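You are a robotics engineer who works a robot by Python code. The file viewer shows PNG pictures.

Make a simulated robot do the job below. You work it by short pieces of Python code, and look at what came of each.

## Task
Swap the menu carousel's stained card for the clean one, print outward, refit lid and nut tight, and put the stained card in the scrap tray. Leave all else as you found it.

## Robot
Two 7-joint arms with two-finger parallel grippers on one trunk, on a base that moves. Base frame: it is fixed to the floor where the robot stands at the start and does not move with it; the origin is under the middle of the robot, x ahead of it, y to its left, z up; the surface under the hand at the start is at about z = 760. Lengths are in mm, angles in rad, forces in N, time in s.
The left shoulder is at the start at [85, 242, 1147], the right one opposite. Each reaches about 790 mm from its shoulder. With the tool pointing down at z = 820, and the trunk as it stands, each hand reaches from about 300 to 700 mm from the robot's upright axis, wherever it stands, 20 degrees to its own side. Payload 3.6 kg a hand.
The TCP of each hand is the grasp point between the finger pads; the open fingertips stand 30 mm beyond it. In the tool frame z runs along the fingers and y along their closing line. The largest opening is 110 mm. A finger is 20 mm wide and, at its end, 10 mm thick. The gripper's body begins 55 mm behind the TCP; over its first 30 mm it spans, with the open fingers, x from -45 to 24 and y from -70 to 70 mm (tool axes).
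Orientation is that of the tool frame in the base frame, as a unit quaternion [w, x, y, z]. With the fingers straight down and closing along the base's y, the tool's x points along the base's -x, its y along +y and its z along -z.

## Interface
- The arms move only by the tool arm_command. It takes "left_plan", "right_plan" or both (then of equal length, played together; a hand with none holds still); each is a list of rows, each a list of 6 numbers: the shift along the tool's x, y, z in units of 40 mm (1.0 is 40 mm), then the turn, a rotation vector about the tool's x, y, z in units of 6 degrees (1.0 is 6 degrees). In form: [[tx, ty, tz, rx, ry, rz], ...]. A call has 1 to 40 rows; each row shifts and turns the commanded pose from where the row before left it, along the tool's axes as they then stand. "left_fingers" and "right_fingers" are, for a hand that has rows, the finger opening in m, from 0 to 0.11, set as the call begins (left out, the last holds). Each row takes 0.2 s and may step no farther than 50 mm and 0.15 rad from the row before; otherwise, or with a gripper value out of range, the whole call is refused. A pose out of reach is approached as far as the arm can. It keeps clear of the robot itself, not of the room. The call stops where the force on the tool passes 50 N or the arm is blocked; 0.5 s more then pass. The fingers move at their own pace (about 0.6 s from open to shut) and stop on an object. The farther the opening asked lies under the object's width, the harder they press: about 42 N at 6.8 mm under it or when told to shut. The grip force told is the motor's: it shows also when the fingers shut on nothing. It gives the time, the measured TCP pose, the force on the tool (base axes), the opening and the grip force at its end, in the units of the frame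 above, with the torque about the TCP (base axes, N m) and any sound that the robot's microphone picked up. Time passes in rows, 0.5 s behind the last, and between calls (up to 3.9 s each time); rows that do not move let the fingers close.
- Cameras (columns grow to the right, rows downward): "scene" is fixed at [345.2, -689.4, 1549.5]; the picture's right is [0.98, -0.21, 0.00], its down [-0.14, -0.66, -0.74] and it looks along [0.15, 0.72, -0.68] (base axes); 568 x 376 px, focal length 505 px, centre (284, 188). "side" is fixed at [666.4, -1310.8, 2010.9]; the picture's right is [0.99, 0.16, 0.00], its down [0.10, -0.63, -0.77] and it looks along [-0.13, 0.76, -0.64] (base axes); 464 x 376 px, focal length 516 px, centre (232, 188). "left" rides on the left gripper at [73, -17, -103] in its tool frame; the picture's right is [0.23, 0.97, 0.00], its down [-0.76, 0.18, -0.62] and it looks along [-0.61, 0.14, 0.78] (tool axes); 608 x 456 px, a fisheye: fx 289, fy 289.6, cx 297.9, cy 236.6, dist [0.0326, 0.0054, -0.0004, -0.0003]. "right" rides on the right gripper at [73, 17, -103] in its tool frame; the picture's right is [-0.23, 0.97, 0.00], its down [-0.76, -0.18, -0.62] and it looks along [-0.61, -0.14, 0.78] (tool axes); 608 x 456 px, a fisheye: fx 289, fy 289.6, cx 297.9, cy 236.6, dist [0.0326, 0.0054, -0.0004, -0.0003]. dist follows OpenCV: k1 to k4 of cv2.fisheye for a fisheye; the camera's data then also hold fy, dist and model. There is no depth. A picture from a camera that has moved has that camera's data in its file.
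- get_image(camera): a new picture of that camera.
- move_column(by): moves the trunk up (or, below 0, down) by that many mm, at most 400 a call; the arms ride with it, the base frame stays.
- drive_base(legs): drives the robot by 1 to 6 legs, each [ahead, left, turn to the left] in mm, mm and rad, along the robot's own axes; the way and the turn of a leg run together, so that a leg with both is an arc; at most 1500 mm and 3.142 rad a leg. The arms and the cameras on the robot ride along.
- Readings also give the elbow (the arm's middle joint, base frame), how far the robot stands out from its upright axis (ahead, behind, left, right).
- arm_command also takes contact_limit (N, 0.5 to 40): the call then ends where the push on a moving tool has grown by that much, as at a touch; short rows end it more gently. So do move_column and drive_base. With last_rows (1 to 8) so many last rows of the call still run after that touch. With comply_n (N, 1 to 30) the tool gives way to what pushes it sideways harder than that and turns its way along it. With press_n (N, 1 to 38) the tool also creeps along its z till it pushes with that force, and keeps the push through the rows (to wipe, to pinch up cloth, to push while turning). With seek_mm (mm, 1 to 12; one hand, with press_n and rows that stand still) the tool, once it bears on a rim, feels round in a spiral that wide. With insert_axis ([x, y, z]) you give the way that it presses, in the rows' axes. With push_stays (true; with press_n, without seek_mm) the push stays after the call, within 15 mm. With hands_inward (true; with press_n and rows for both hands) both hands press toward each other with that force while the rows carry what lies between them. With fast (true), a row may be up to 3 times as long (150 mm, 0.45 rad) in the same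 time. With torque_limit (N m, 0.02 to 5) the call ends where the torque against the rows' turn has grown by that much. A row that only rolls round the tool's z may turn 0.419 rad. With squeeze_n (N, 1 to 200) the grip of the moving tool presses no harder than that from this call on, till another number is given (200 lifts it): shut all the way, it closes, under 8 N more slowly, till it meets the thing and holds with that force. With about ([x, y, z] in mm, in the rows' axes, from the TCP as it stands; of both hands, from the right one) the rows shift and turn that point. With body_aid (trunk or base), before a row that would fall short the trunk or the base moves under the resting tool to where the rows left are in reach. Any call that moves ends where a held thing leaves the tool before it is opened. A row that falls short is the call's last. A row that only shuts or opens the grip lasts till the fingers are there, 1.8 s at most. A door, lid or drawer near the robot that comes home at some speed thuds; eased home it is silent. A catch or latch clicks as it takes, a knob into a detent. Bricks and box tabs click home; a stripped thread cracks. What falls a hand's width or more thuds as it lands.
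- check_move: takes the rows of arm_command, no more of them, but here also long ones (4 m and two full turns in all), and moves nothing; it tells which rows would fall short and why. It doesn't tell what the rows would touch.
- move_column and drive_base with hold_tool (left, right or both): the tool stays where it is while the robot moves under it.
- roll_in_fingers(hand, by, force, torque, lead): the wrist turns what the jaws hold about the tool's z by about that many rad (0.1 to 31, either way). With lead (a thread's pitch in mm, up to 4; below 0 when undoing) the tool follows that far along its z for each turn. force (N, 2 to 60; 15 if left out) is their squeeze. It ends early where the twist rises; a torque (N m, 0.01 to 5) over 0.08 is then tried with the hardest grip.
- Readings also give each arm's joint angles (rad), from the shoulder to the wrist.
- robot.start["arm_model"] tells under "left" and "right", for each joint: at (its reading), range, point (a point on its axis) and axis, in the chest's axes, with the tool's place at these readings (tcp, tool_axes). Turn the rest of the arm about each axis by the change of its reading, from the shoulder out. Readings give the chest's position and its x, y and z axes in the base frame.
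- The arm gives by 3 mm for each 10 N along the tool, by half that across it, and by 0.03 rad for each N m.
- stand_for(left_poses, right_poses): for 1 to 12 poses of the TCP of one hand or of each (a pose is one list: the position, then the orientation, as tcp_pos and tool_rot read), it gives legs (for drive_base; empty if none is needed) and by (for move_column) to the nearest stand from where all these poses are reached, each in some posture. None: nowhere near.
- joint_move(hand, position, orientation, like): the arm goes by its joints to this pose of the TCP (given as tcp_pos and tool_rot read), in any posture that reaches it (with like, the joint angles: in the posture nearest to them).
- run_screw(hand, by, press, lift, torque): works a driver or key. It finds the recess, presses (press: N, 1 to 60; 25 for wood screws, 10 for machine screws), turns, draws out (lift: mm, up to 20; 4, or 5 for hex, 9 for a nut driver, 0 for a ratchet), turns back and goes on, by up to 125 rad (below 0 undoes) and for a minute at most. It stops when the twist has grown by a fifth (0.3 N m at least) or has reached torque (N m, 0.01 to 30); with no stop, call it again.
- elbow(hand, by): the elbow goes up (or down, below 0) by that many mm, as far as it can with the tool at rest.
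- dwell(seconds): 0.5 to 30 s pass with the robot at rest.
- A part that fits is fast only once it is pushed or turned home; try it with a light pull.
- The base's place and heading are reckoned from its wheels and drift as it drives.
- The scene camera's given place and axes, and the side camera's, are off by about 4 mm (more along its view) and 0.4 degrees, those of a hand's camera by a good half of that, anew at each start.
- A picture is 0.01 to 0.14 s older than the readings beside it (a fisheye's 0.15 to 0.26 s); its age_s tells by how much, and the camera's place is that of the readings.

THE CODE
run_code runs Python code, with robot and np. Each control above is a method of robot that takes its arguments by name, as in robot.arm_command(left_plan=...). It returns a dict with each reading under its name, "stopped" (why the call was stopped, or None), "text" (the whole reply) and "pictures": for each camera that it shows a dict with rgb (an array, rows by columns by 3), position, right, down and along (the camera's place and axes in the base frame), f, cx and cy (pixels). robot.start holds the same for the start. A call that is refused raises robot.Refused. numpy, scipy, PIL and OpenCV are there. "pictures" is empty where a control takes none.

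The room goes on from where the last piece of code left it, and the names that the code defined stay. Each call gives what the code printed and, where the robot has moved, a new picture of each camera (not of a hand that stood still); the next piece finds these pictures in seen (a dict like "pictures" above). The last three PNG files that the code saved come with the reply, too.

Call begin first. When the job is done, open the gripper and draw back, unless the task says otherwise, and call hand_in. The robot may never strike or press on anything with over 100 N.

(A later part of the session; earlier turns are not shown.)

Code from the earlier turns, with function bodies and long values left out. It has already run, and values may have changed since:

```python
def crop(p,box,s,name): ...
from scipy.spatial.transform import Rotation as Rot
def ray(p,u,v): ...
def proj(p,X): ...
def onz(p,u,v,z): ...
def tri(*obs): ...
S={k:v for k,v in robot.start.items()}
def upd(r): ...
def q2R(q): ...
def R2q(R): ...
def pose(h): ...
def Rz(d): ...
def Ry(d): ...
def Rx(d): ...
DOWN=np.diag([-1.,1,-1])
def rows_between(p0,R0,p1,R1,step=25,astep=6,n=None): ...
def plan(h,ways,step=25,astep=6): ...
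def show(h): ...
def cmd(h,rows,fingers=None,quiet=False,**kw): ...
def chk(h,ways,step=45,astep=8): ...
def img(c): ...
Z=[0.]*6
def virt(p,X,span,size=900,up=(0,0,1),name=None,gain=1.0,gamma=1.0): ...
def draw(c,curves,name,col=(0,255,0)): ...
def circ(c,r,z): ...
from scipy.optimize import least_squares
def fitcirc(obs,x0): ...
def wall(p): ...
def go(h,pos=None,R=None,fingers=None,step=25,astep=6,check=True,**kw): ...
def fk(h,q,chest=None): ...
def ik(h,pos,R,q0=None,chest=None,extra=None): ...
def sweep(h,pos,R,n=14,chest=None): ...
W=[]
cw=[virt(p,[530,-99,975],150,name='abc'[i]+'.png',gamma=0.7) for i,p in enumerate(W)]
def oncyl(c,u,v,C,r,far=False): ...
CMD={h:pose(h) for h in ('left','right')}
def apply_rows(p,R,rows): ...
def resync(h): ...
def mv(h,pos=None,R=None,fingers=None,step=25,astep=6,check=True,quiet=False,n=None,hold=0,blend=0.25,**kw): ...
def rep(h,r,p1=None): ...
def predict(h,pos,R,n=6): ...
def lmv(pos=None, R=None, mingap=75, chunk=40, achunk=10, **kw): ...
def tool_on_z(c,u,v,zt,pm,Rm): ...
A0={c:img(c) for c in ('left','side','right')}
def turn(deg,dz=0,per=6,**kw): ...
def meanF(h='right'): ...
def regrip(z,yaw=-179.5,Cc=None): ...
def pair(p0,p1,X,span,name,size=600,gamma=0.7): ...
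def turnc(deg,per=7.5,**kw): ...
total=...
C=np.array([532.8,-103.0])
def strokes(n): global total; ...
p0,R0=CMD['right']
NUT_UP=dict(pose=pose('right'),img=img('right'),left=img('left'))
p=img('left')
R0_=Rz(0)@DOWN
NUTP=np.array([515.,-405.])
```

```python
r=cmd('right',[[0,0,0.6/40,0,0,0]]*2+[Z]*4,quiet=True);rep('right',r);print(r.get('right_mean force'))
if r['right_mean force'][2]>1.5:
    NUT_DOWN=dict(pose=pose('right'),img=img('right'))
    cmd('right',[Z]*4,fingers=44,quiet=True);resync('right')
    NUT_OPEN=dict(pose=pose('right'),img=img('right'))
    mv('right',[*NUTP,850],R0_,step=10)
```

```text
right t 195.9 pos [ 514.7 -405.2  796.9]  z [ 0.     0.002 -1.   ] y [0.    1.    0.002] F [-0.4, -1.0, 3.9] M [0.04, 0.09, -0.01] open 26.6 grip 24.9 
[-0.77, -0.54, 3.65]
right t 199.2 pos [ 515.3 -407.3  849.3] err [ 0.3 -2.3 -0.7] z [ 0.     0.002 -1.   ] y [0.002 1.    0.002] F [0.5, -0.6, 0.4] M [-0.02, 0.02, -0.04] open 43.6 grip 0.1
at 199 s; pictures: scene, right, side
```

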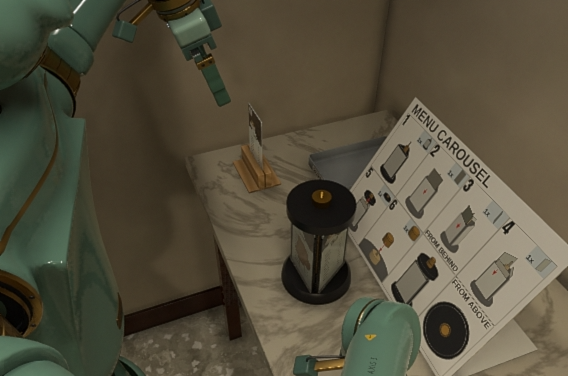

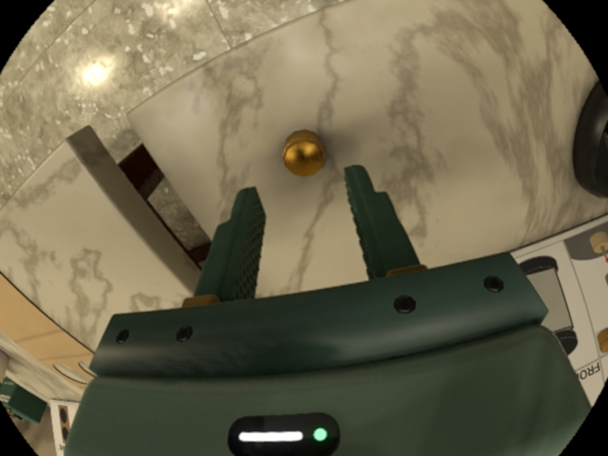

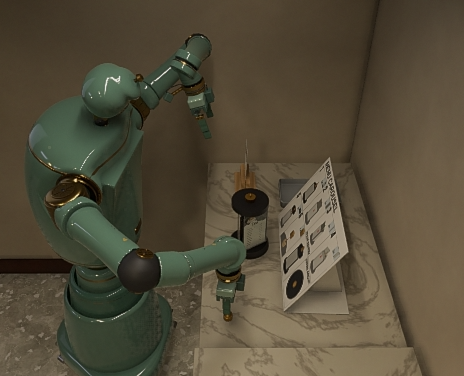

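```python
mv('right',[*NUTP,1040],R0_)
mv('right',[*C,1040],R0_,fingers=50)
mv('right',[*C,1002],R0_,step=8,blend=0.4)
r=mv('right',[*C,985],R0_,step=1.5,contact_limit=3)
p=img('right');cv_=virt(p,[*C,975],110,gamma=0.7)
draw(cv_,[circ(C,16,975),circ(C,58.5,961),[[*C,975]],[[*C,984]]],'a.png')
```

```text
right t 201.3 pos [ 516.4 -402.9 1036.9] err [ 1.4  2.1 -3.1] z [ 0.     0.002 -1.   ] y [0.002 1.    0.002] F [-0.4, -0.9, 1.1] M [0.03, -0.05, 0.02] open 43.6 grip 0.1 
right t 204.4 pos [ 529.  -103.4 1039.6] err [-3.8 -0.4 -0.4] z [-0.002 -0.004 -1.   ] y [ 0.004  1.    -0.004] F [0.3, -0.2, 0.3] M [0.0, 0.03, 0.07] open 49.4 grip 0.1 
right t 205.7 pos [ 534.2 -104.3 1002.4] err [ 1.4 -1.3  0.4] z [-0.    -0.002 -1.   ] y [ 0.002  1.    -0.002] F [-0.2, 0.2, 0.3] M [0.0, 0.03, 0.03] open 49.4 grip 0.1 
right t 208.3 pos [ 533.3 -103.9  989.5] err [ 0.5 -0.9  4.5] z [-0.002  0.    -1.   ] y [ 0.002  1.    -0.   ] F [-0.3, -0.1, 0.5] M [0.0, -0.02, 0.02] open 49.4 grip 0.0 
     ["stopped in row 11 (right hand): the force on the tool changed by as much as was asked; the commanded pose now lies on the row's line, as far along as the tool got"]
at 208 s; pictures: scene, right, side, a.png
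```

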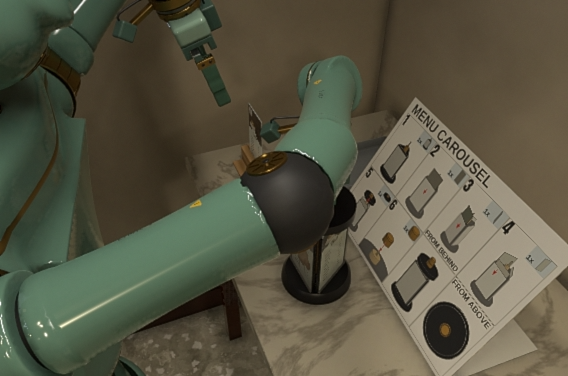

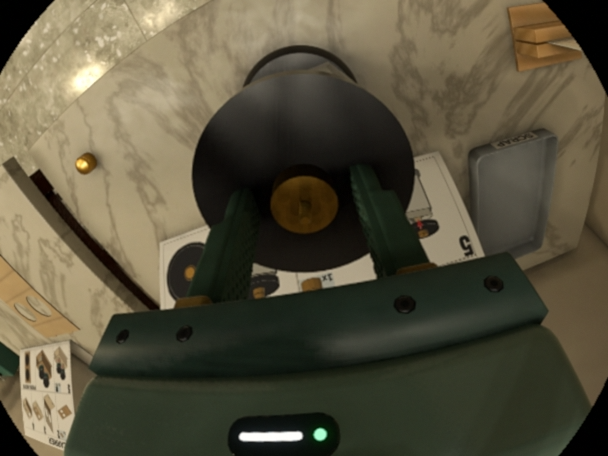

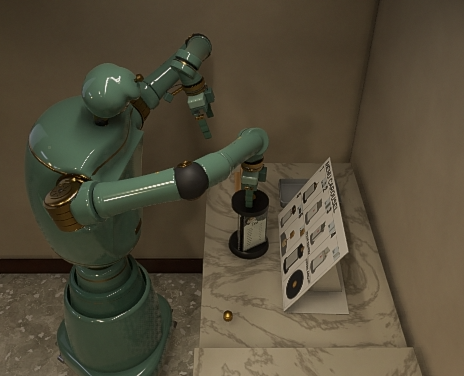

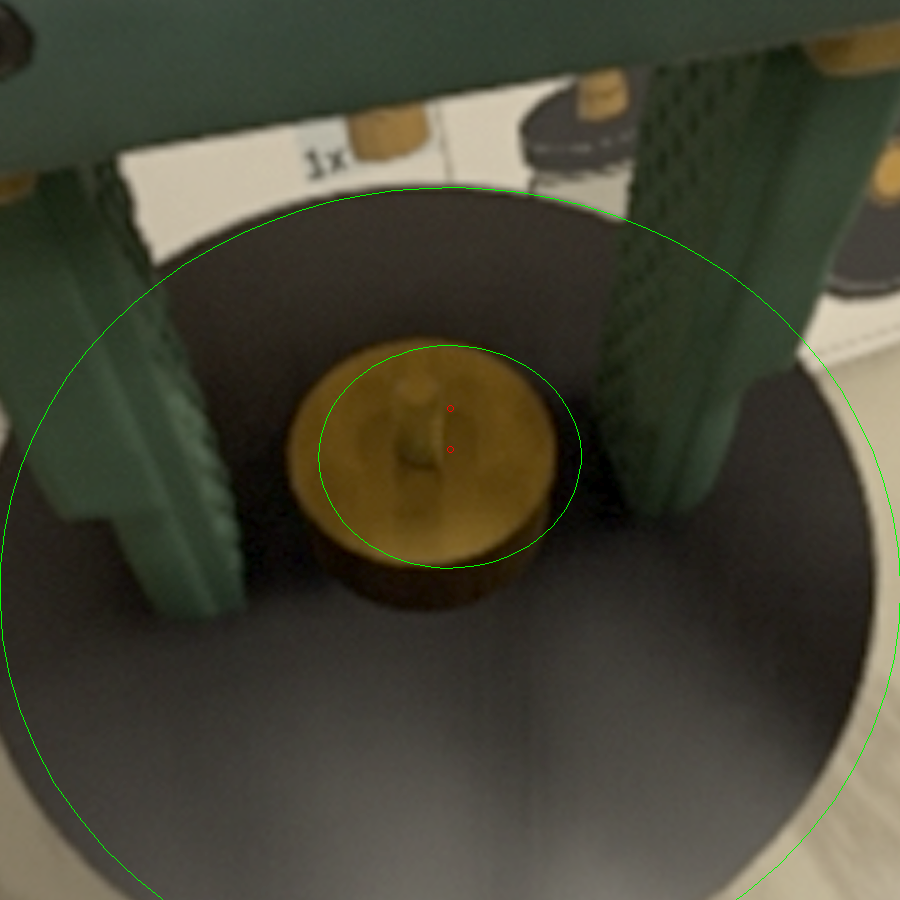

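```python
p0,R0=CMD['right']
mv('right',p0+[0,0,1.2],R0)
r=cmd('right',[Z]*7,fingers=0,squeeze_n=30,quiet=True);rep('right',r)
r=cmd('right',[Z]*5,comply_n=1,quiet=True);rep('right',r);resync('right')
LID0=dict(pose=pose('right'),img=img('right'),left=img('left'),scene=img('scene'),side=img('side'))
p0,R0=CMD['right']
r=mv('right',p0+[0,0,12],R0,step=1.5,contact_limit=7,hold=3)
LID1=dict(pose=pose('right'),img=img('right'),left=img('left'))
pair(LID0['left'],LID1['left'],[*C,940],180,'a.png')
```

```text
right t 209.1 pos [ 533.2 -102.7  990.3] err [-0.1  1.2 -0.4] z [-0.002  0.    -1.   ] y [ 0.002  1.    -0.   ] F [0.4, -0.4, 0.5] M [-0.01, -0.02, -0.01] open 49.4 grip 0.1 
right t 211.3 pos [ 533.1 -102.5  990.1]  z [ 0.004 -0.002 -1.   ] y [ 0.     1.    -0.002] F [0.8, -0.2, -0.2] M [-0.01, -0.01, 0.0] open 30.9 grip 24.8 
right t 212.5 pos [ 533.1 -102.5  990.1]  z [ 0.004 -0.002 -1.   ] y [ 0.     1.    -0.002] F [-0.2, -0.3, 0.6] M [0.0, 0.0, -0.02] open 30.9 grip 25.5 
right t 214.9 pos [ 534.  -103.5 1002.3] err [ 0.9 -1.   0.2] z [ 0.004 -0.002 -1.   ] y [ 0.     1.    -0.002] F [-0.8, -0.3, -1.8] M [-0.02, -0.02, 0.0] open 30.9 grip 25.5
at 215 s; pictures: scene, right, side, a.png
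```

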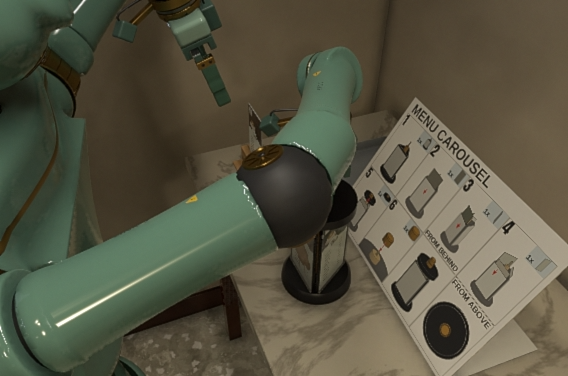

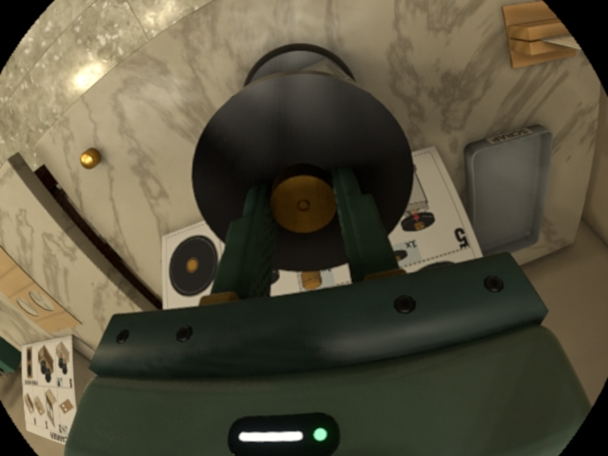

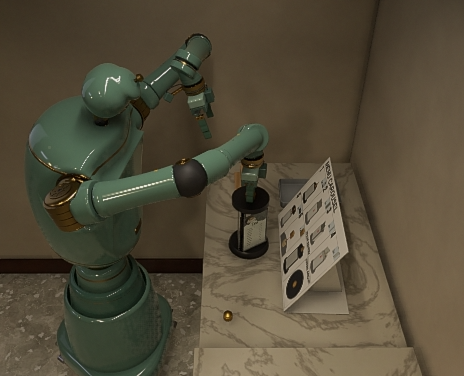

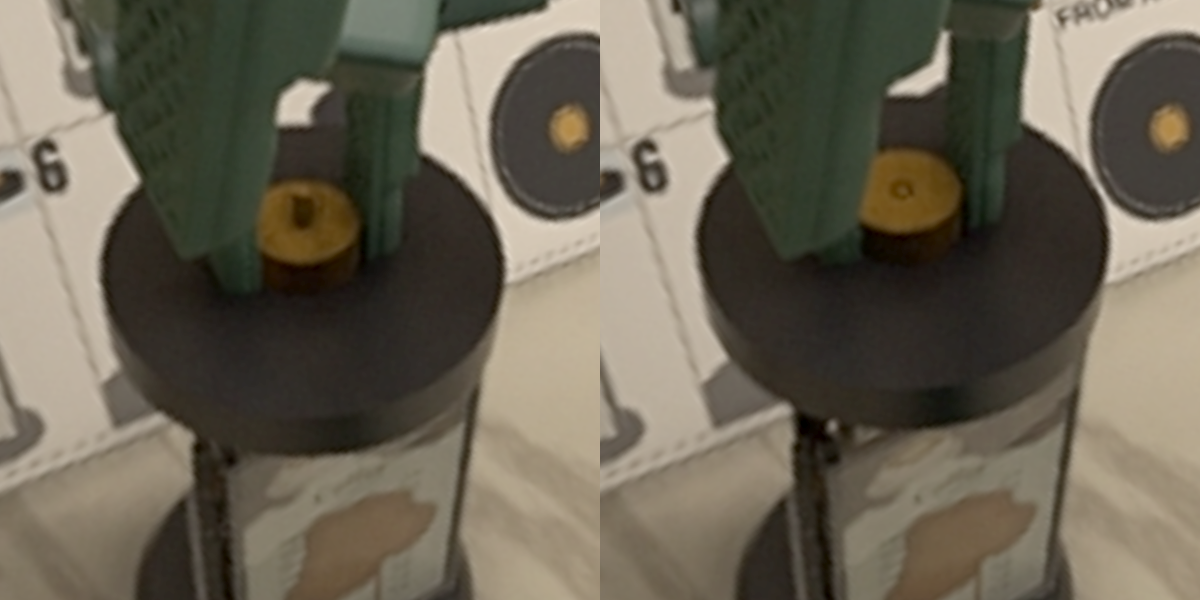

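```python
LIDS=[LID0,LID1]
for dz in (24,36,60):
    r=mv('right',p0+[0,0,dz],R0,step=2,contact_limit=5,hold=2)
    LIDS.append(dict(pose=pose('right'),img=img('right'),left=img('left'),side=img('side')))
    if r['stopped']: break
pair(LIDS[-2]['left'],LIDS[-1]['left'],[*C,960],180,'a.png')
```

```text
right t 216.8 pos [ 534.8 -103.6 1013.6] err [ 1.7 -1.1 -0.5] z [-0.004 -0.006 -1.   ] y [-0.002  1.    -0.006] F [-2.3, 0.1, -1.0] M [-0.05, 0.09, 0.02] open 30.9 grip 25.0 
right t 218.8 pos [ 532.7 -103.6 1025.9] err [-0.4 -1.1 -0.2] z [ 0.    -0.006 -1.   ] y [ 0.     1.    -0.006] F [0.3, 0.0, -1.8] M [0.04, 0.01, -0.01] open 30.9 grip 25.7 
right t 222.0 pos [ 532.8 -101.  1051.5] err [-0.3  1.5  1.4] z [-0.002 -0.006 -1.   ] y [-0.     1.    -0.006] F [-0.5, -0.5, -1.5] M [-0.02, -0.01, -0.02] open 30.9 grip 25.6
at 222 s; pictures: scene, right, side, a.png
```

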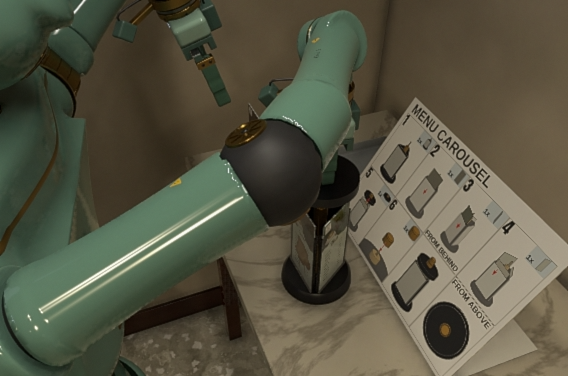

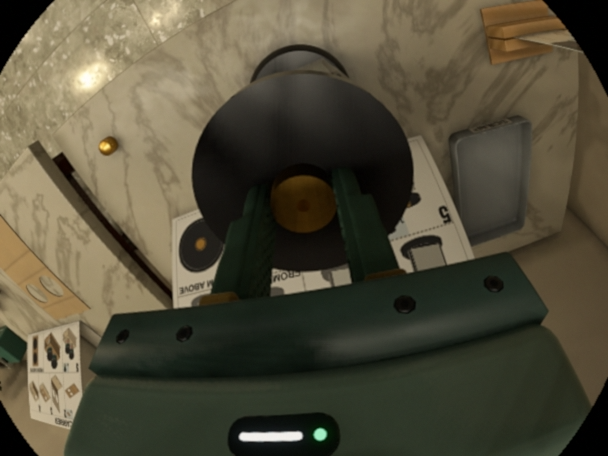

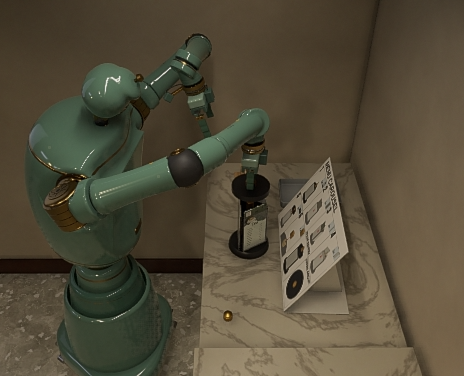

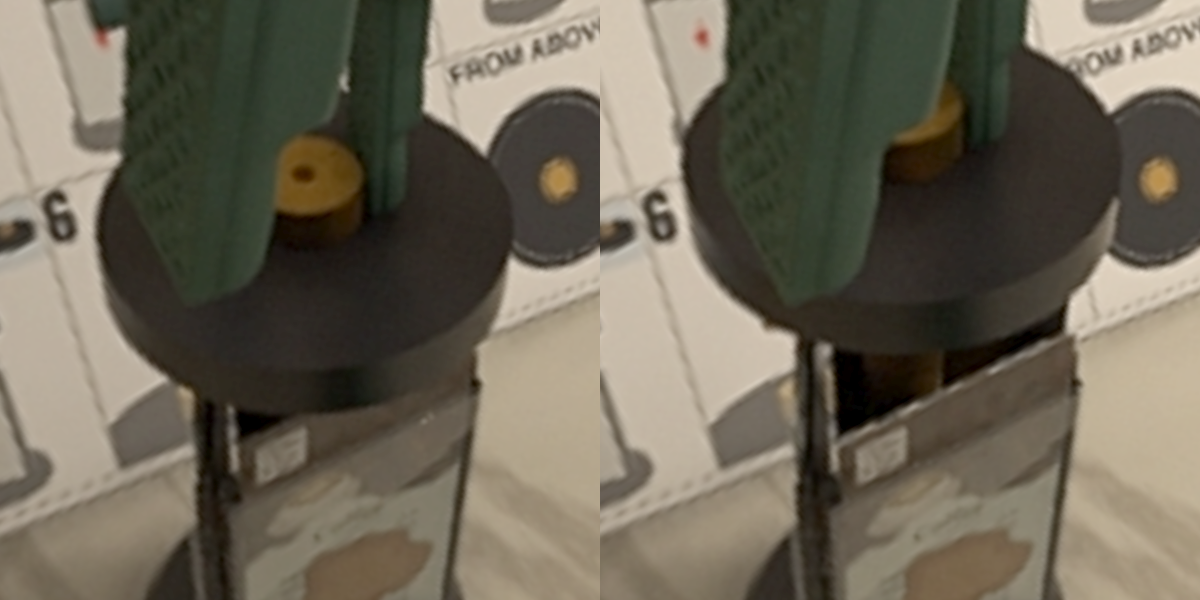

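```python
LIDP=np.array([520.,-283.])
mv('right',[*C,1065],R0)
mv('right',[*LIDP,1065],R0,step=15)
mv('right',[*LIDP,828],R0,step=15)
r=mv('right',[*LIDP,798],R0,step=1.5,contact_limit=3)
r=cmd('right',[[0,0,0.5/40,0,0,0]]*2+[Z]*4,quiet=True);rep('right',r);print(r.get('right_mean force'))
```

```text
right t 223.3 pos [ 531.3 -104.4 1063. ] err [-1.5 -1.4 -2. ] z [-0.002 -0.006 -1.   ] y [-0.     1.    -0.006] F [0.3, 0.5, -1.4] M [0.01, -0.03, 0.0] open 30.9 grip 26.0 
right t 226.4 pos [ 519.7 -282.7 1064.9] err [-0.3  0.3 -0.1] z [ 0.002  0.004 -1.   ] y [-0.002  1.     0.004] F [0.3, -0.1, -1.8] M [0.0, -0.01, 0.02] open 30.9 grip 26.1 
right t 230.1 pos [ 520.1 -285.   827.6] err [ 0.1 -2.  -0.4] z [ 0.006  0.    -1.   ] y [-0.002  1.    -0.   ] F [-0.3, 0.6, -1.1] M [0.03, -0.03, 0.01] open 30.9 grip 25.3 
right t 233.5 pos [ 521.8 -283.3  809.4] err [ 1.8 -0.3 11.4] z [ 0.006  0.    -1.   ] y [-0.002  1.    -0.   ] F [0.6, 0.3, -1.2] M [0.01, 0.03, -0.01] open 30.9 grip 26.0 
     ["stopped in row 15 (right hand): the force on the tool changed by as much as was asked; the commanded pose now lies on the row's line, as far along as the tool got"]
right t 234.9 pos [ 521.8 -282.9  809.3]  z [ 0.006  0.    -1.   ] y [-0.002  1.    -0.   ] F [-0.4, -0.6, 0.5] M [0.06, 0.06, 0.04] open 30.9 grip 24.8 
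[-0.22, -0.05, 1.21]
at 235 s; pictures: scene, right, side
```

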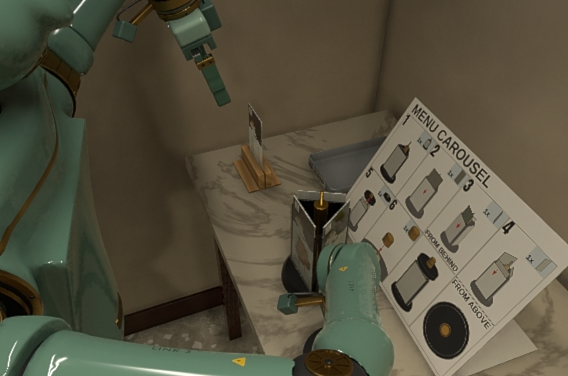

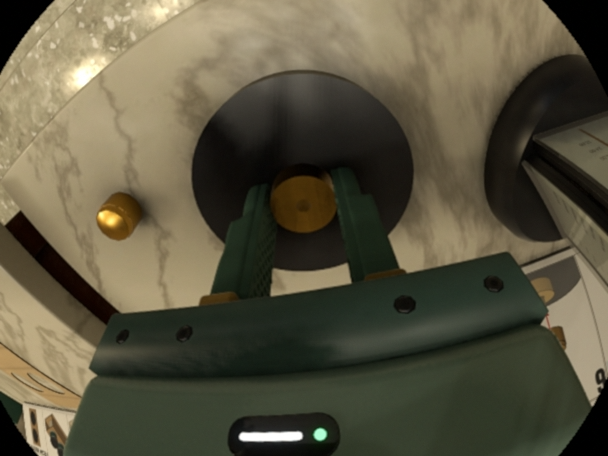

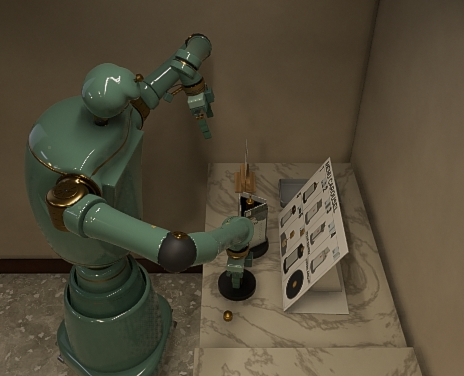

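```python
LID_DOWN=dict(pose=pose('right'),img=img('right'))
cmd('right',[Z]*4,fingers=50,quiet=True);resync('right')
LID_OPEN=dict(pose=pose('right'),img=img('right'))
mv('right',[*LIDP,860],R0_,step=10)
mv('right',[*LIDP,1040],R0_)
T=[]
mv('right',[525,-115,1040],Rz(10)@DOWN,fingers=110,hold=2);T.append(img('right'))
mv('right',[570,-115,1040],Rz(10)@DOWN,hold=2);T.append(img('right'))
t0=virt(T[0],[520,-103,950],140,name='a.png',gamma=0.6,size=1000)
t1=virt(T[1],[520,-103,950],140,name='b.png',gamma=0.6,size=1000,up=(1,0,0))
```

```text
right t 238.4 pos [ 520.2 -283.3  860.5] err [ 0.2 -0.3  0.5] z [-0.004 -0.006 -1.   ] y [-0.002  1.    -0.006] F [0.4, -0.7, -0.8] M [0.02, 0.0, -0.02] open 49.8 grip 0.0 
right t 240.3 pos [ 518.9 -283.6 1044.2] err [-1.1 -0.6  4.2] z [ 0.002 -0.004 -1.   ] y [ 0.     1.    -0.004] F [-0.3, 0.0, -0.9] M [0.0, -0.02, 0.0] open 49.8 grip 0.1 
right t 242.5 pos [ 525.1 -115.7 1041.1] err [ 0.1 -0.7  1.1] z [-0.002 -0.004 -1.   ] y [-0.175  0.985 -0.004] F [-0.2, -0.5, 0.5] M [0.0, -0.01, 0.0] open 109.6 grip 0.1 
right t 243.3 pos [ 568.4 -117.  1038.7] err [-1.6 -2.  -1.3] z [-0.004 -0.004 -1.   ] y [-0.175  0.985 -0.004] F [0.1, -0.2, -0.3] M [0.0, 0.03, 0.01] open 109.6 grip 0.0
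at 243 s; pictures: scene, right, side, a.png, b.png
```

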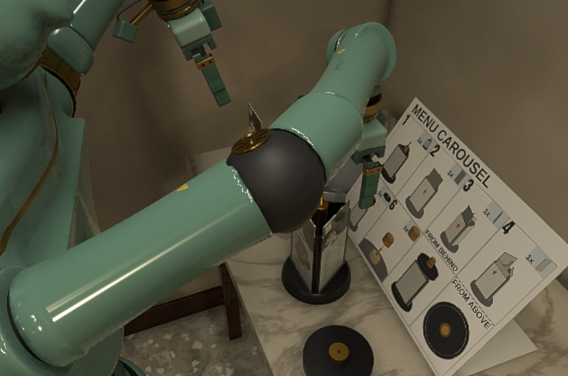

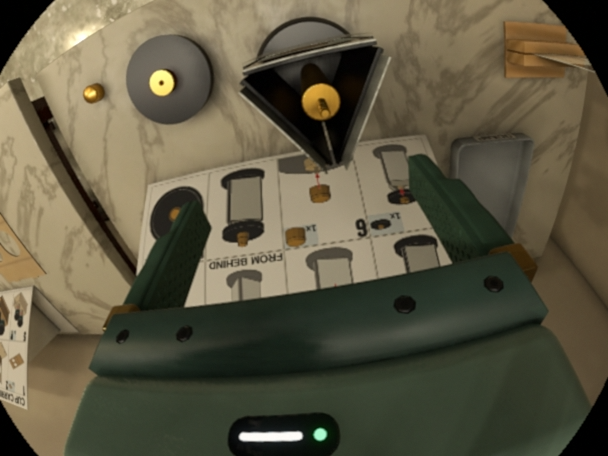

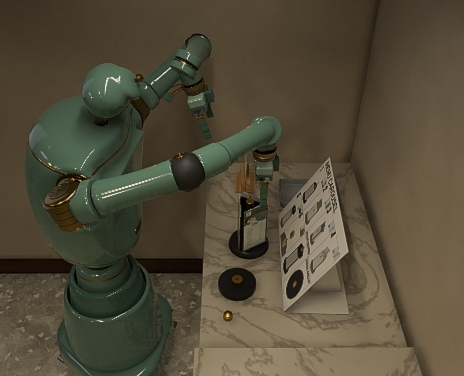

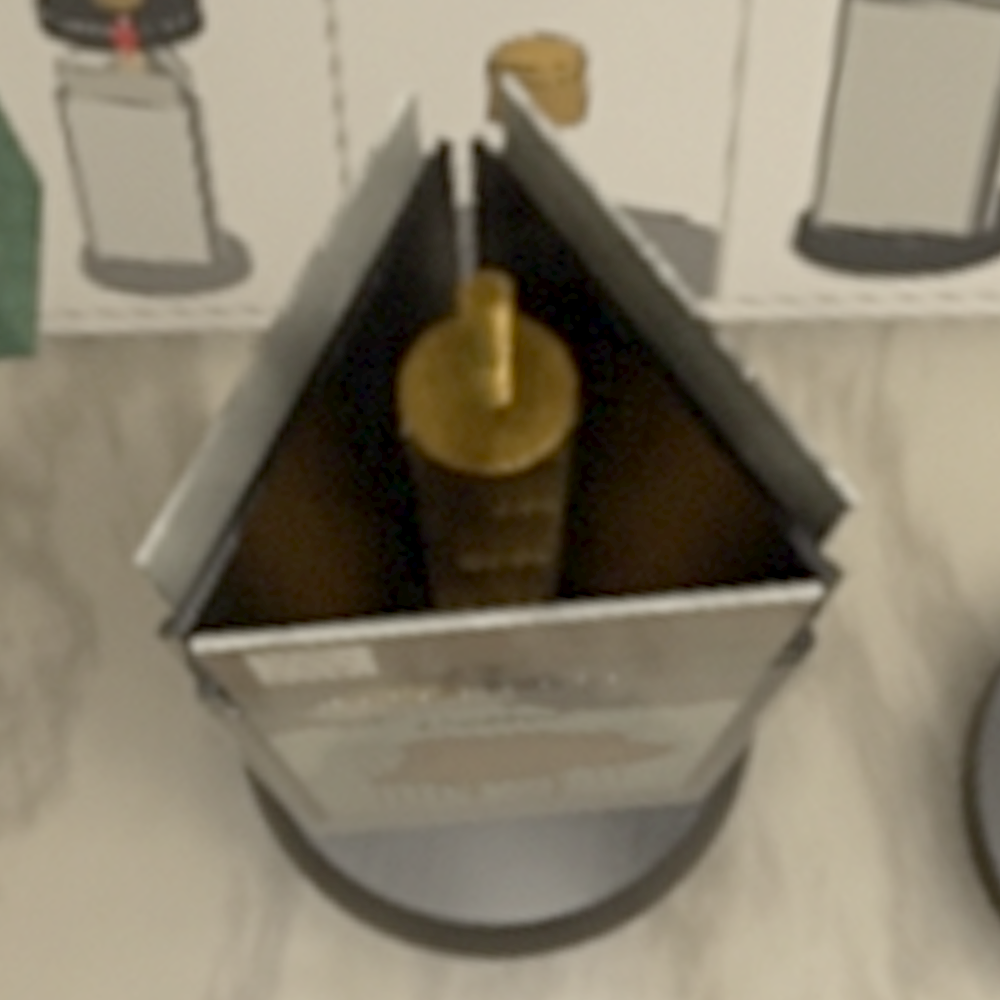

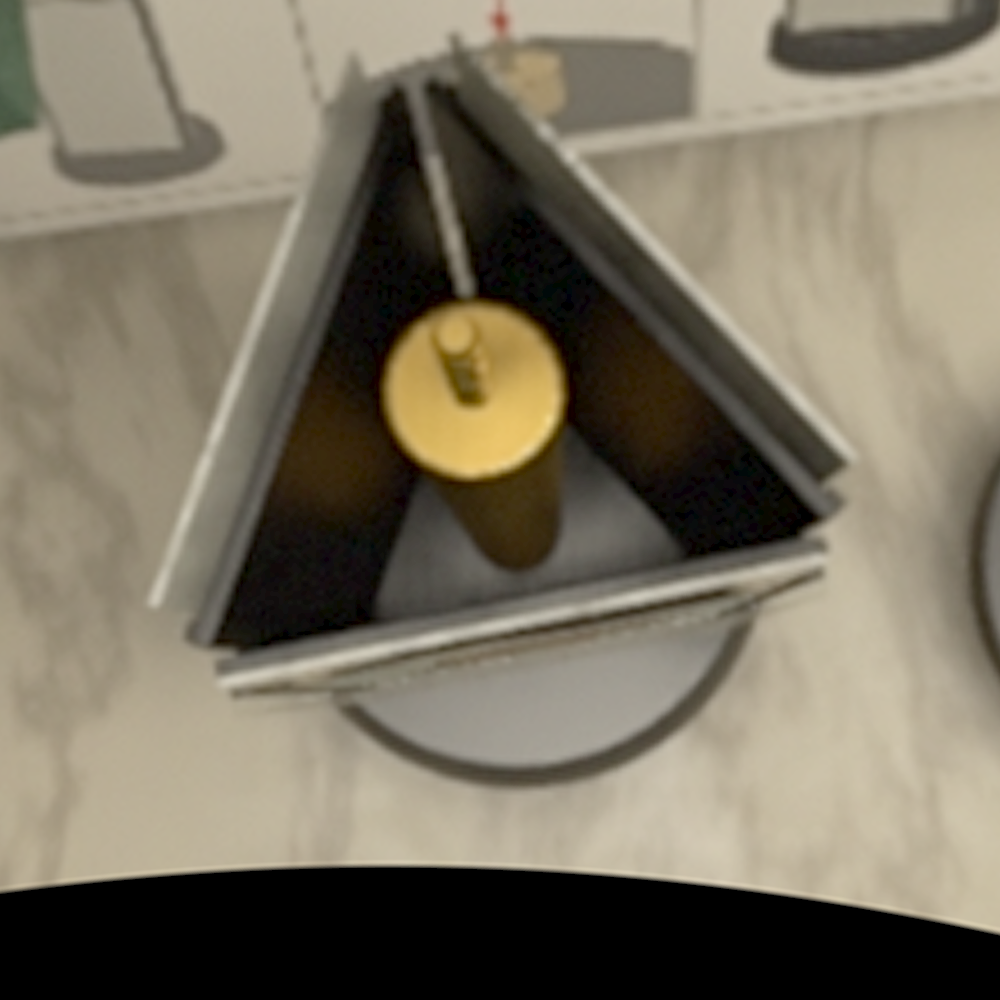

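```python
mv('right',[510,-108,1030],Rz(10)@DOWN)
mv('right',[505,-108,1030],Rz(-80)@DOWN,astep=8)
mv('right',[505,-108,1030],Rz(-80)@DOWN,hold=1);T.append(img('right'))
mv('right',[488,-111,1015],Rz(-80)@DOWN,hold=1);T.append(img('right'))
t2=virt(T[2],[510,-105,945],130,name='a.png',gamma=0.6,size=1000)
t3=virt(T[3],[510,-105,945],130,name='b.png',gamma=0.6,size=1000)
print(tri((t0,192,645),(t1,219,683)),tri((t0,822,592),(t1,823,566)))
print('post',tri((t0,489,394),(t1,476,390)),'rod',tri((t0,487,292),(t1,456,331)))
```

```text
right t 244.4 pos [ 510.  -107.3 1029.8] err [ 0.   0.7 -0.2] z [ 0.004 -0.002 -1.   ] y [-0.173  0.985 -0.002] F [0.2, -0.4, 0.0] M [-0.02, -0.01, 0.01] open 109.6 grip 0.0 
right t 247.4 pos [ 503.  -108.1 1030.2] err [-2.  -0.1  0.2] z [ 0.006 -0.002 -1.   ] y [0.984 0.179 0.005] F [-0.1, 0.2, -0.2] M [-0.01, 0.01, 0.02] open 109.6 grip 0.0 
right t 248.0 pos [ 503.1 -108.3 1030.1] err [-1.9 -0.3  0.1] z [ 0.003 -0.003 -1.   ] y [0.984 0.176 0.003] F [-0.1, 0.0, -0.9] M [0.0, 0.01, 0.06] open 109.6 grip 0.0 
right t 248.8 pos [ 487.8 -110.5 1015.4] err [-0.2  0.5  0.4] z [-0.003  0.005 -1.   ] y [ 0.984  0.176 -0.002] F [0.5, -0.3, 0.4] M [0.01, -0.02, 0.0] open 109.6 grip 0.1 
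(array([494.603, -64.046, 950.461]), [0.0, 0.0]) (array([ 510.186, -147.052,  954.56 ]), [0.4, 0.4])
post (array([535.594, -99.658, 950.651]), [0.0, 0.0]) rod (array([536.387, -99.275, 980.464]), [0.3, 0.3])
at 249 s; pictures: scene, right, side, a.png, b.png
```

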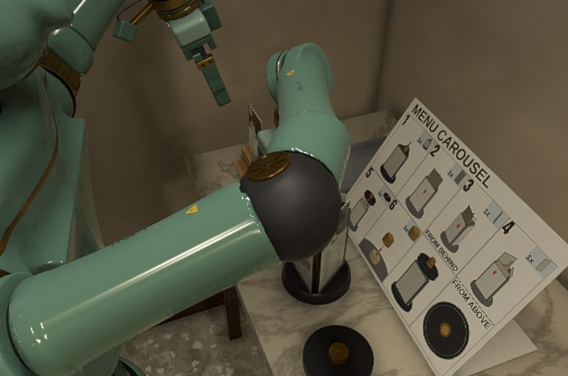

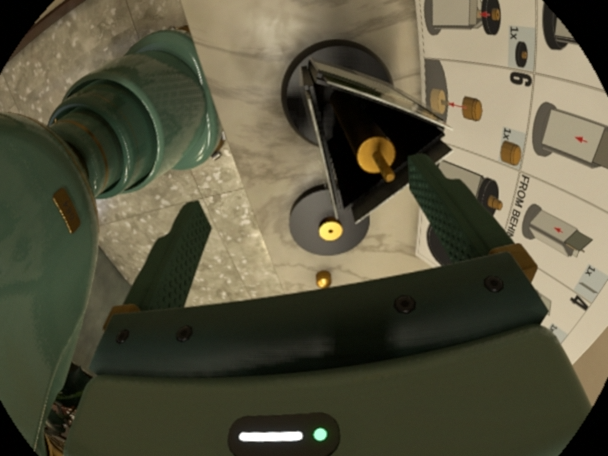

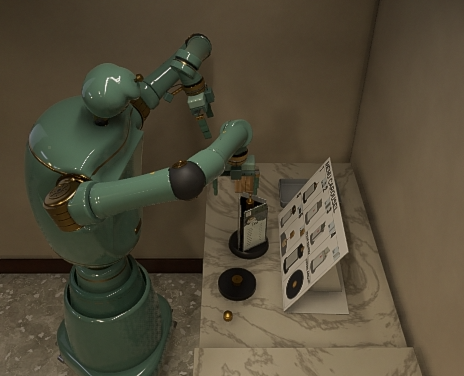

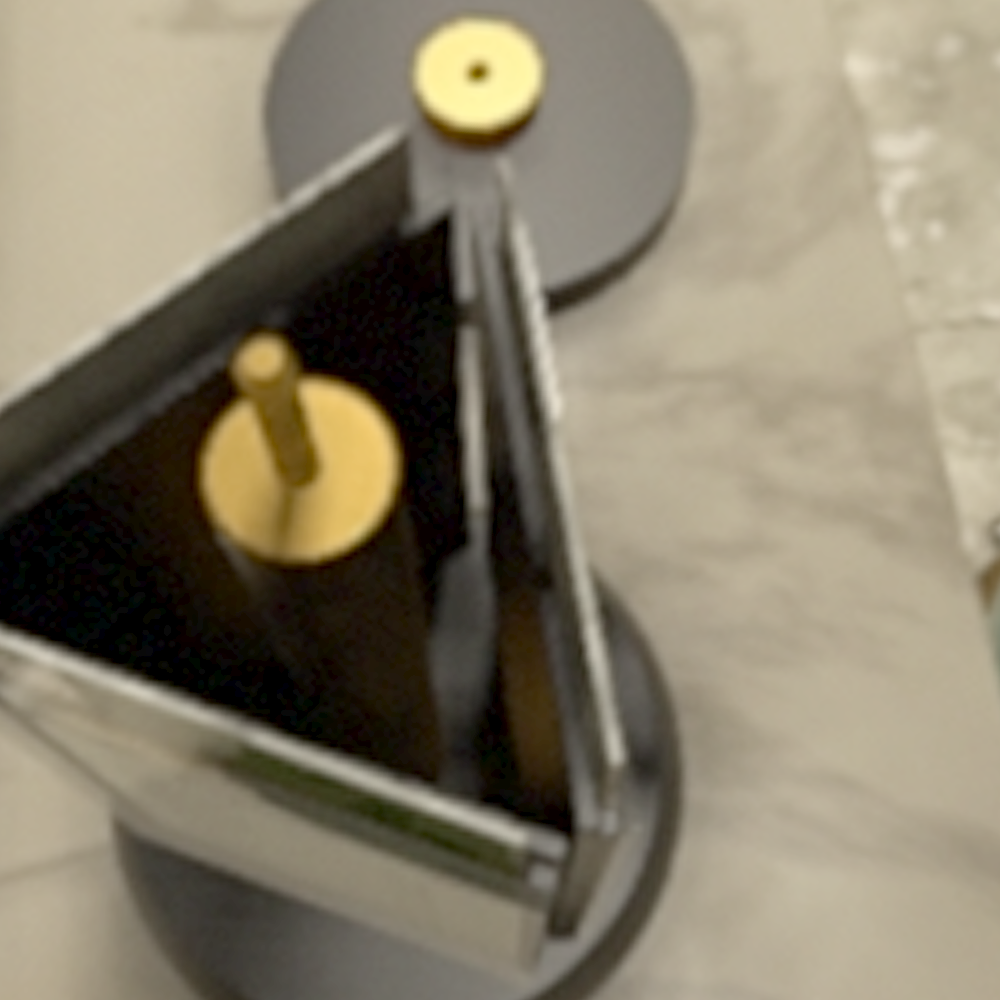

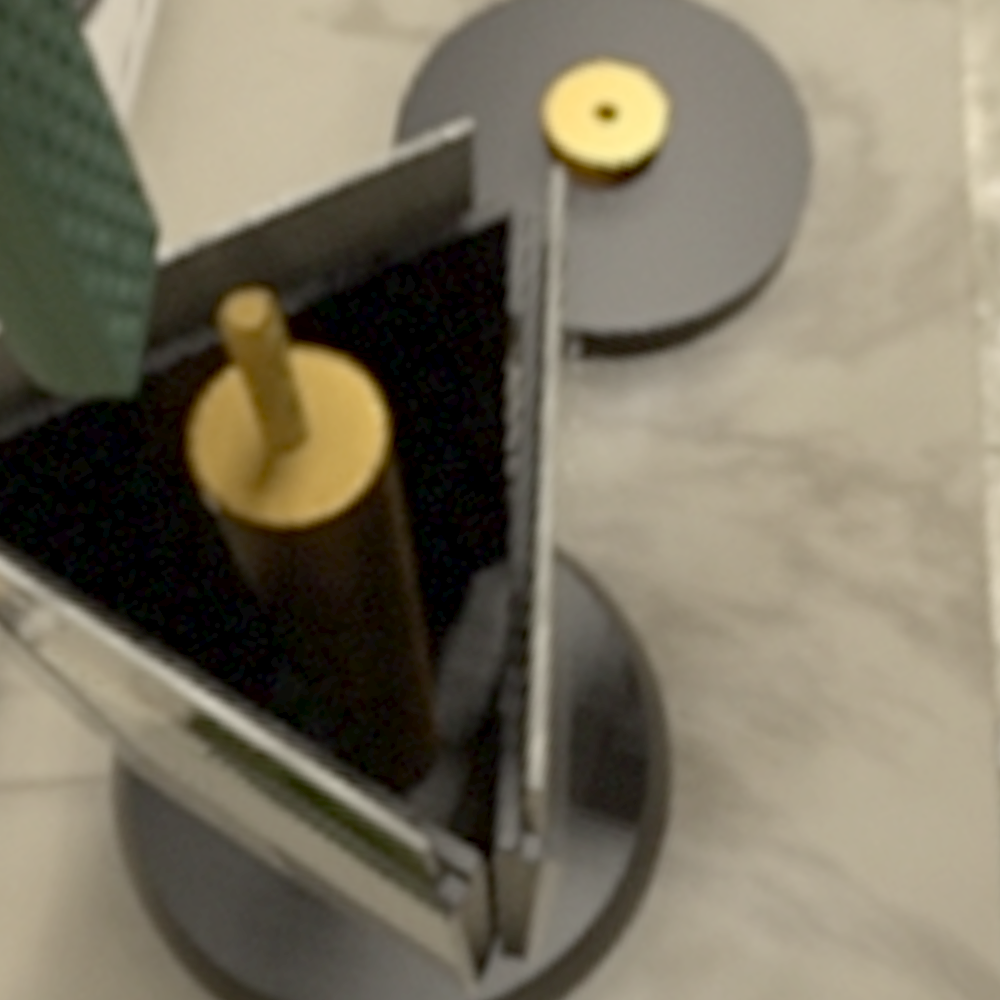

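```python
CAMT={'right':(np.array([73.,17,-103]),np.array([[-0.2275,0.9738,0],[-0.763,-0.178,-0.621],[-0.605,-0.1415,0.7835]]))}
def bundle(views,pts0,fixed={},verbose=True):
    # views: list of (orig picture, virtual view, {name:(u,v)})
    names=list(pts0);nv=len(views)
    dirs=[]
    for p,c,ob in views:
        Rc=np.array([p['right'],p['down'],p['along']]).T
        dirs.append({k:Rc.T@ray(c,*uv)[1] for k,uv in ob.items()})
    def res(x):
        dt,dr=x[:3],x[3:6];X={k:x[6+3*i:9+3*i] for i,k in enumerate(names)};o=6+3*len(names);e=list(dt/2.0)+list(dr/0.004)
        for j,(p,c,ob) in enumerate(views):
            vt,vr=x[o+6*j:o+6*j+3],x[o+6*j+3:o+6*j+6];e+=list(vt/0.9)+list(vr/0.002)
            Rc=np.array([p['right'],p['down'],p['along']]).T;oc=p['position']+Rc@dt+vt
            Rc=Rot.from_rotvec(vr).as_matrix()@Rc@Rot.from_rotvec(dr).as_matrix()
            for k,d in dirs[j].items():
                v=X[k]-oc;v/=np.linalg.norm(v);e+=list((v-Rc@d)/0.003)
        for k,(val,sg) in fixed.items(): e+=list((X[k]-np.array(val))/np.array(sg))
        return e
    x0=np.r_[np.zeros(6),np.concatenate([pts0[k] for k in names]),np.zeros(6*nv)]
    s=least_squares(res,x0);X={k:s.x[6+3*i:9+3*i] for i,k in enumerate(names)}
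    if verbose:
        print('cost',s.cost,'dt',s.x[:3],'dr deg',np.degrees(s.x[3:6]))
        for k in names: print(k,X[k])
    return X,s.x[:3],s.x[3:6]
views=[(T[0],t0,dict(cL=(192,645),cR=(822,592),post=(489,394),rod=(487,292),aN=(140,562),aF=(415,95),bF=(505,78),bN=(852,497))),
(T[1],t1,dict(cL=(219,683),cR=(823,566),post=(476,390),rod=(456,331),aN=(155,603),aF=(356,57),bF=(455,38),bN=(848,460))),
(T[2],t2,dict(cL=(615,765),cR=(502,167),post=(301,468),rod=(266,360),bN=(405,128),aN=(527,840),hole=(479,72))),
(T[3],t3,dict(cL=(536,797),cR=(556,168),post=(290,436),rod=(247,311),bN=(472,122),aN=(432,852),hole=(606,112))),
(W[0],cw[0],dict(nut=(451,372))),(W[1],cw[1],dict(nut=(412,396))),(W[2],cw[2],dict(nut=(418,435)))]
pts0=dict(cL=[494,-64,952],cR=[510,-147,952],post=[535,-100,952],rod=[535,-100,985],aN=[500,-58,952],aF=[580,-85,952],bF=[580,-100,952],bN=[520,-150,952],hole=[521,-283,793],nut=[534,-102,993])
G,dtR,drR=bundle(views,pts0,fixed=dict(hole=([521.5,-283,793],[1.5,1.5,2]),post=([533,-103,955],[1,1,20])))
d=G['cL']-G['cR'];print('card width',np.linalg.norm(d),'yaw',np.degrees(np.arctan2(-d[0],d[1])),'mid',(G['cL']+G['cR'])/2)
```

```text
cost 10.1017720771881 dt [-1.629 -0.153  0.149] dr deg [ 0.021 -0.077 -0.023]
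cL [493.831 -67.49  955.5  ]
cR [ 510.082 -148.962  955.314]
post [ 533.064 -102.357  957.561]
rod [ 533.162 -101.995  988.269]
aN [503.916 -58.634 956.18 ]
aF [584.16  -84.565 951.298]
bF [582.663 -99.184 959.838]
bN [ 523.194 -152.174  957.801]
hole [ 521.504 -283.135  793.216]
nut [ 534.136 -102.234  993.735]
card width 83.07715966890838 yaw 11.280985176640904 mid [ 501.956 -108.226  955.407]
at 249 s; pictures: none, as the robot has not moved
```

```python
mv('right',[490,-130,1070],Rz(-40)@DOWN,astep=8)
mv('right',[470,-400,1070],Rz(0)@DOWN,astep=8)
resync('left')
CM=np.array([502.,-108.4]);YAW=11.3
RL=Rz(YAW+90)@DOWN
predict('left',[*CM,1100],RL)
print(robot.check_move(left_plan=rows_between(*CMD['left'],np.array([*CM,1100.]),RL))['text'])
```

```text
right t 250.2 pos [ 489.  -129.2 1070.9] err [-1.   0.8  0.9] z [ 0.005  0.002 -1.   ] y [0.641 0.767 0.005] F [-0.3, -0.5, 0.2] M [0.0, 0.02, 0.03] open 109.6 grip 0.0 
right t 252.8 pos [ 471.9 -400.1 1068.3] err [ 1.9 -0.1 -1.7] z [ 0.002  0.004 -1.   ] y [0.004 1.    0.004] F [-0.3, -1.2, 0.0] M [0.01, -0.02, 0.0] open 109.6 grip 0.1 
   1 err 0.0 gap 134 [ 321.  267. 1266.] [ 2.26  0.8  -1.39  2.25 -2.02  2.27 -2.05]
   2 err 0.0 gap 162 [ 346.  242. 1261.] [ 2.19  0.7  -1.4   2.15 -2.07  2.29 -1.8 ]
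   3 err 0.0 gap 189 [ 366.  219. 1251.] [ 2.13  0.61 -1.41  2.03 -2.12  2.31 -1.57]
   4 err 0.0 gap 214 [ 384.  196. 1238.] [ 2.06  0.53 -1.4   1.91 -2.16  2.33 -1.35]
   5 err 0.0 gap 238 [ 398.  174. 1222.] [ 1.99  0.45 -1.37  1.79 -2.2   2.34 -1.13]
   6 err 0.0 gap 261 [ 409.  152. 1206.] [ 1.93  0.38 -1.34  1.66 -2.25  2.34 -0.91]
every row is in reach
at 253 s; pictures: scene, right, side
```

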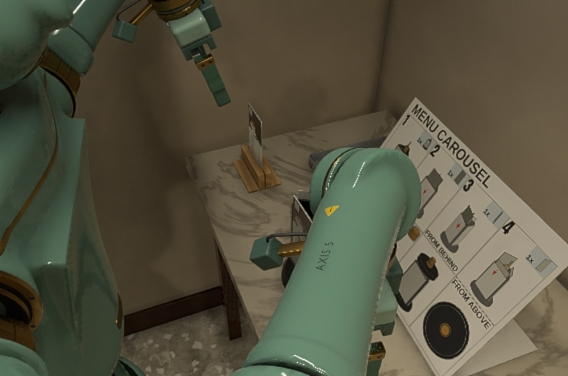

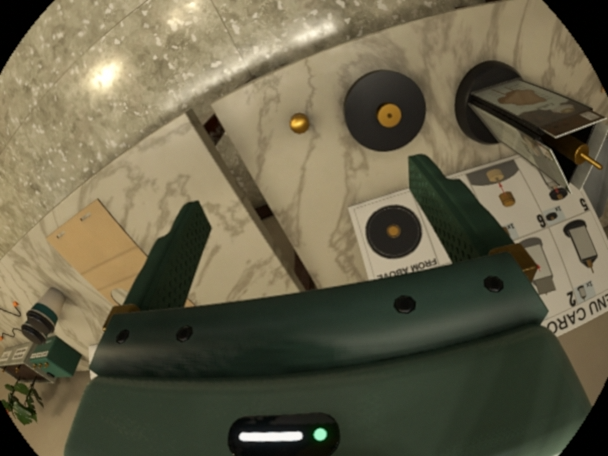

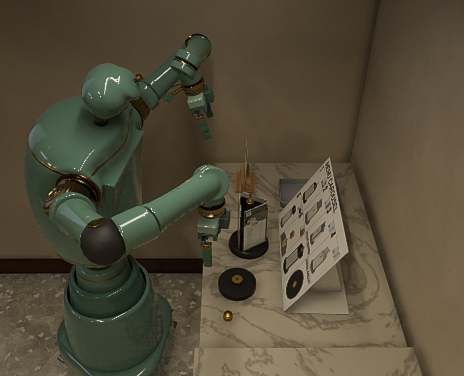

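```python
lmv([470,-40,1090],Rz(50)@DOWN,achunk=16)
L=[img('left')]
lmv([*CM,1060],RL,achunk=20)
mv('left',[*CM,1060],RL,hold=1);L.append(img('left'))
mv('left',[*CM,1008],RL,fingers=16,step=10,hold=1);L.append(img('left'))
l0=virt(L[0],[520,-103,950],140,name='a.png',gamma=0.6,size=1000)
l1=virt(L[1],[520,-103,950],140,name='b.png',gamma=0.6,size=1000)
l2=virt(L[2],[510,-105,950],130,name='c.png',gamma=0.6,size=1000)
```

```text
left t 256.6 pos [ 469.2  -39.3 1091.5] err [-0.8  0.7  1.5] z [-0.003  0.001 -1.   ] y [-0.764  0.645  0.003] F [-1.1, 0.8, 0.4] M [0.02, 0.02, 0.0] open 110.1 grip 0.1 gap 182
left t 259.8 pos [ 502.  -108.8 1060.2] err [ 0.  -0.4  0.2] z [-0.002  0.004 -1.   ] y [-0.98  -0.198  0.001] F [-0.3, -0.6, 0.6] M [-0.01, 0.01, -0.01] open 110.1 grip 0.0 gap 257
left t 260.2 pos [ 501.9 -108.9 1060.2] err [-0.1 -0.5  0.2] z [-0.002  0.004 -1.   ] y [-0.981 -0.194  0.001] F [-0.5, -0.4, -0.2] M [0.0, -0.01, -0.03] open 110.1 grip 0.0 gap 259
left t 261.9 pos [ 501.  -108.  1006.6] err [-1.   0.4 -1.4] z [ 0.005 -0.004 -1.   ] y [-0.981 -0.193 -0.004] F [0.7, -0.1, 0.0] M [-0.02, 0.0, -0.01] open 15.5 grip 0.0 gap 254
at 262 s; pictures: scene, left, side, a.png, b.png, c.png
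```

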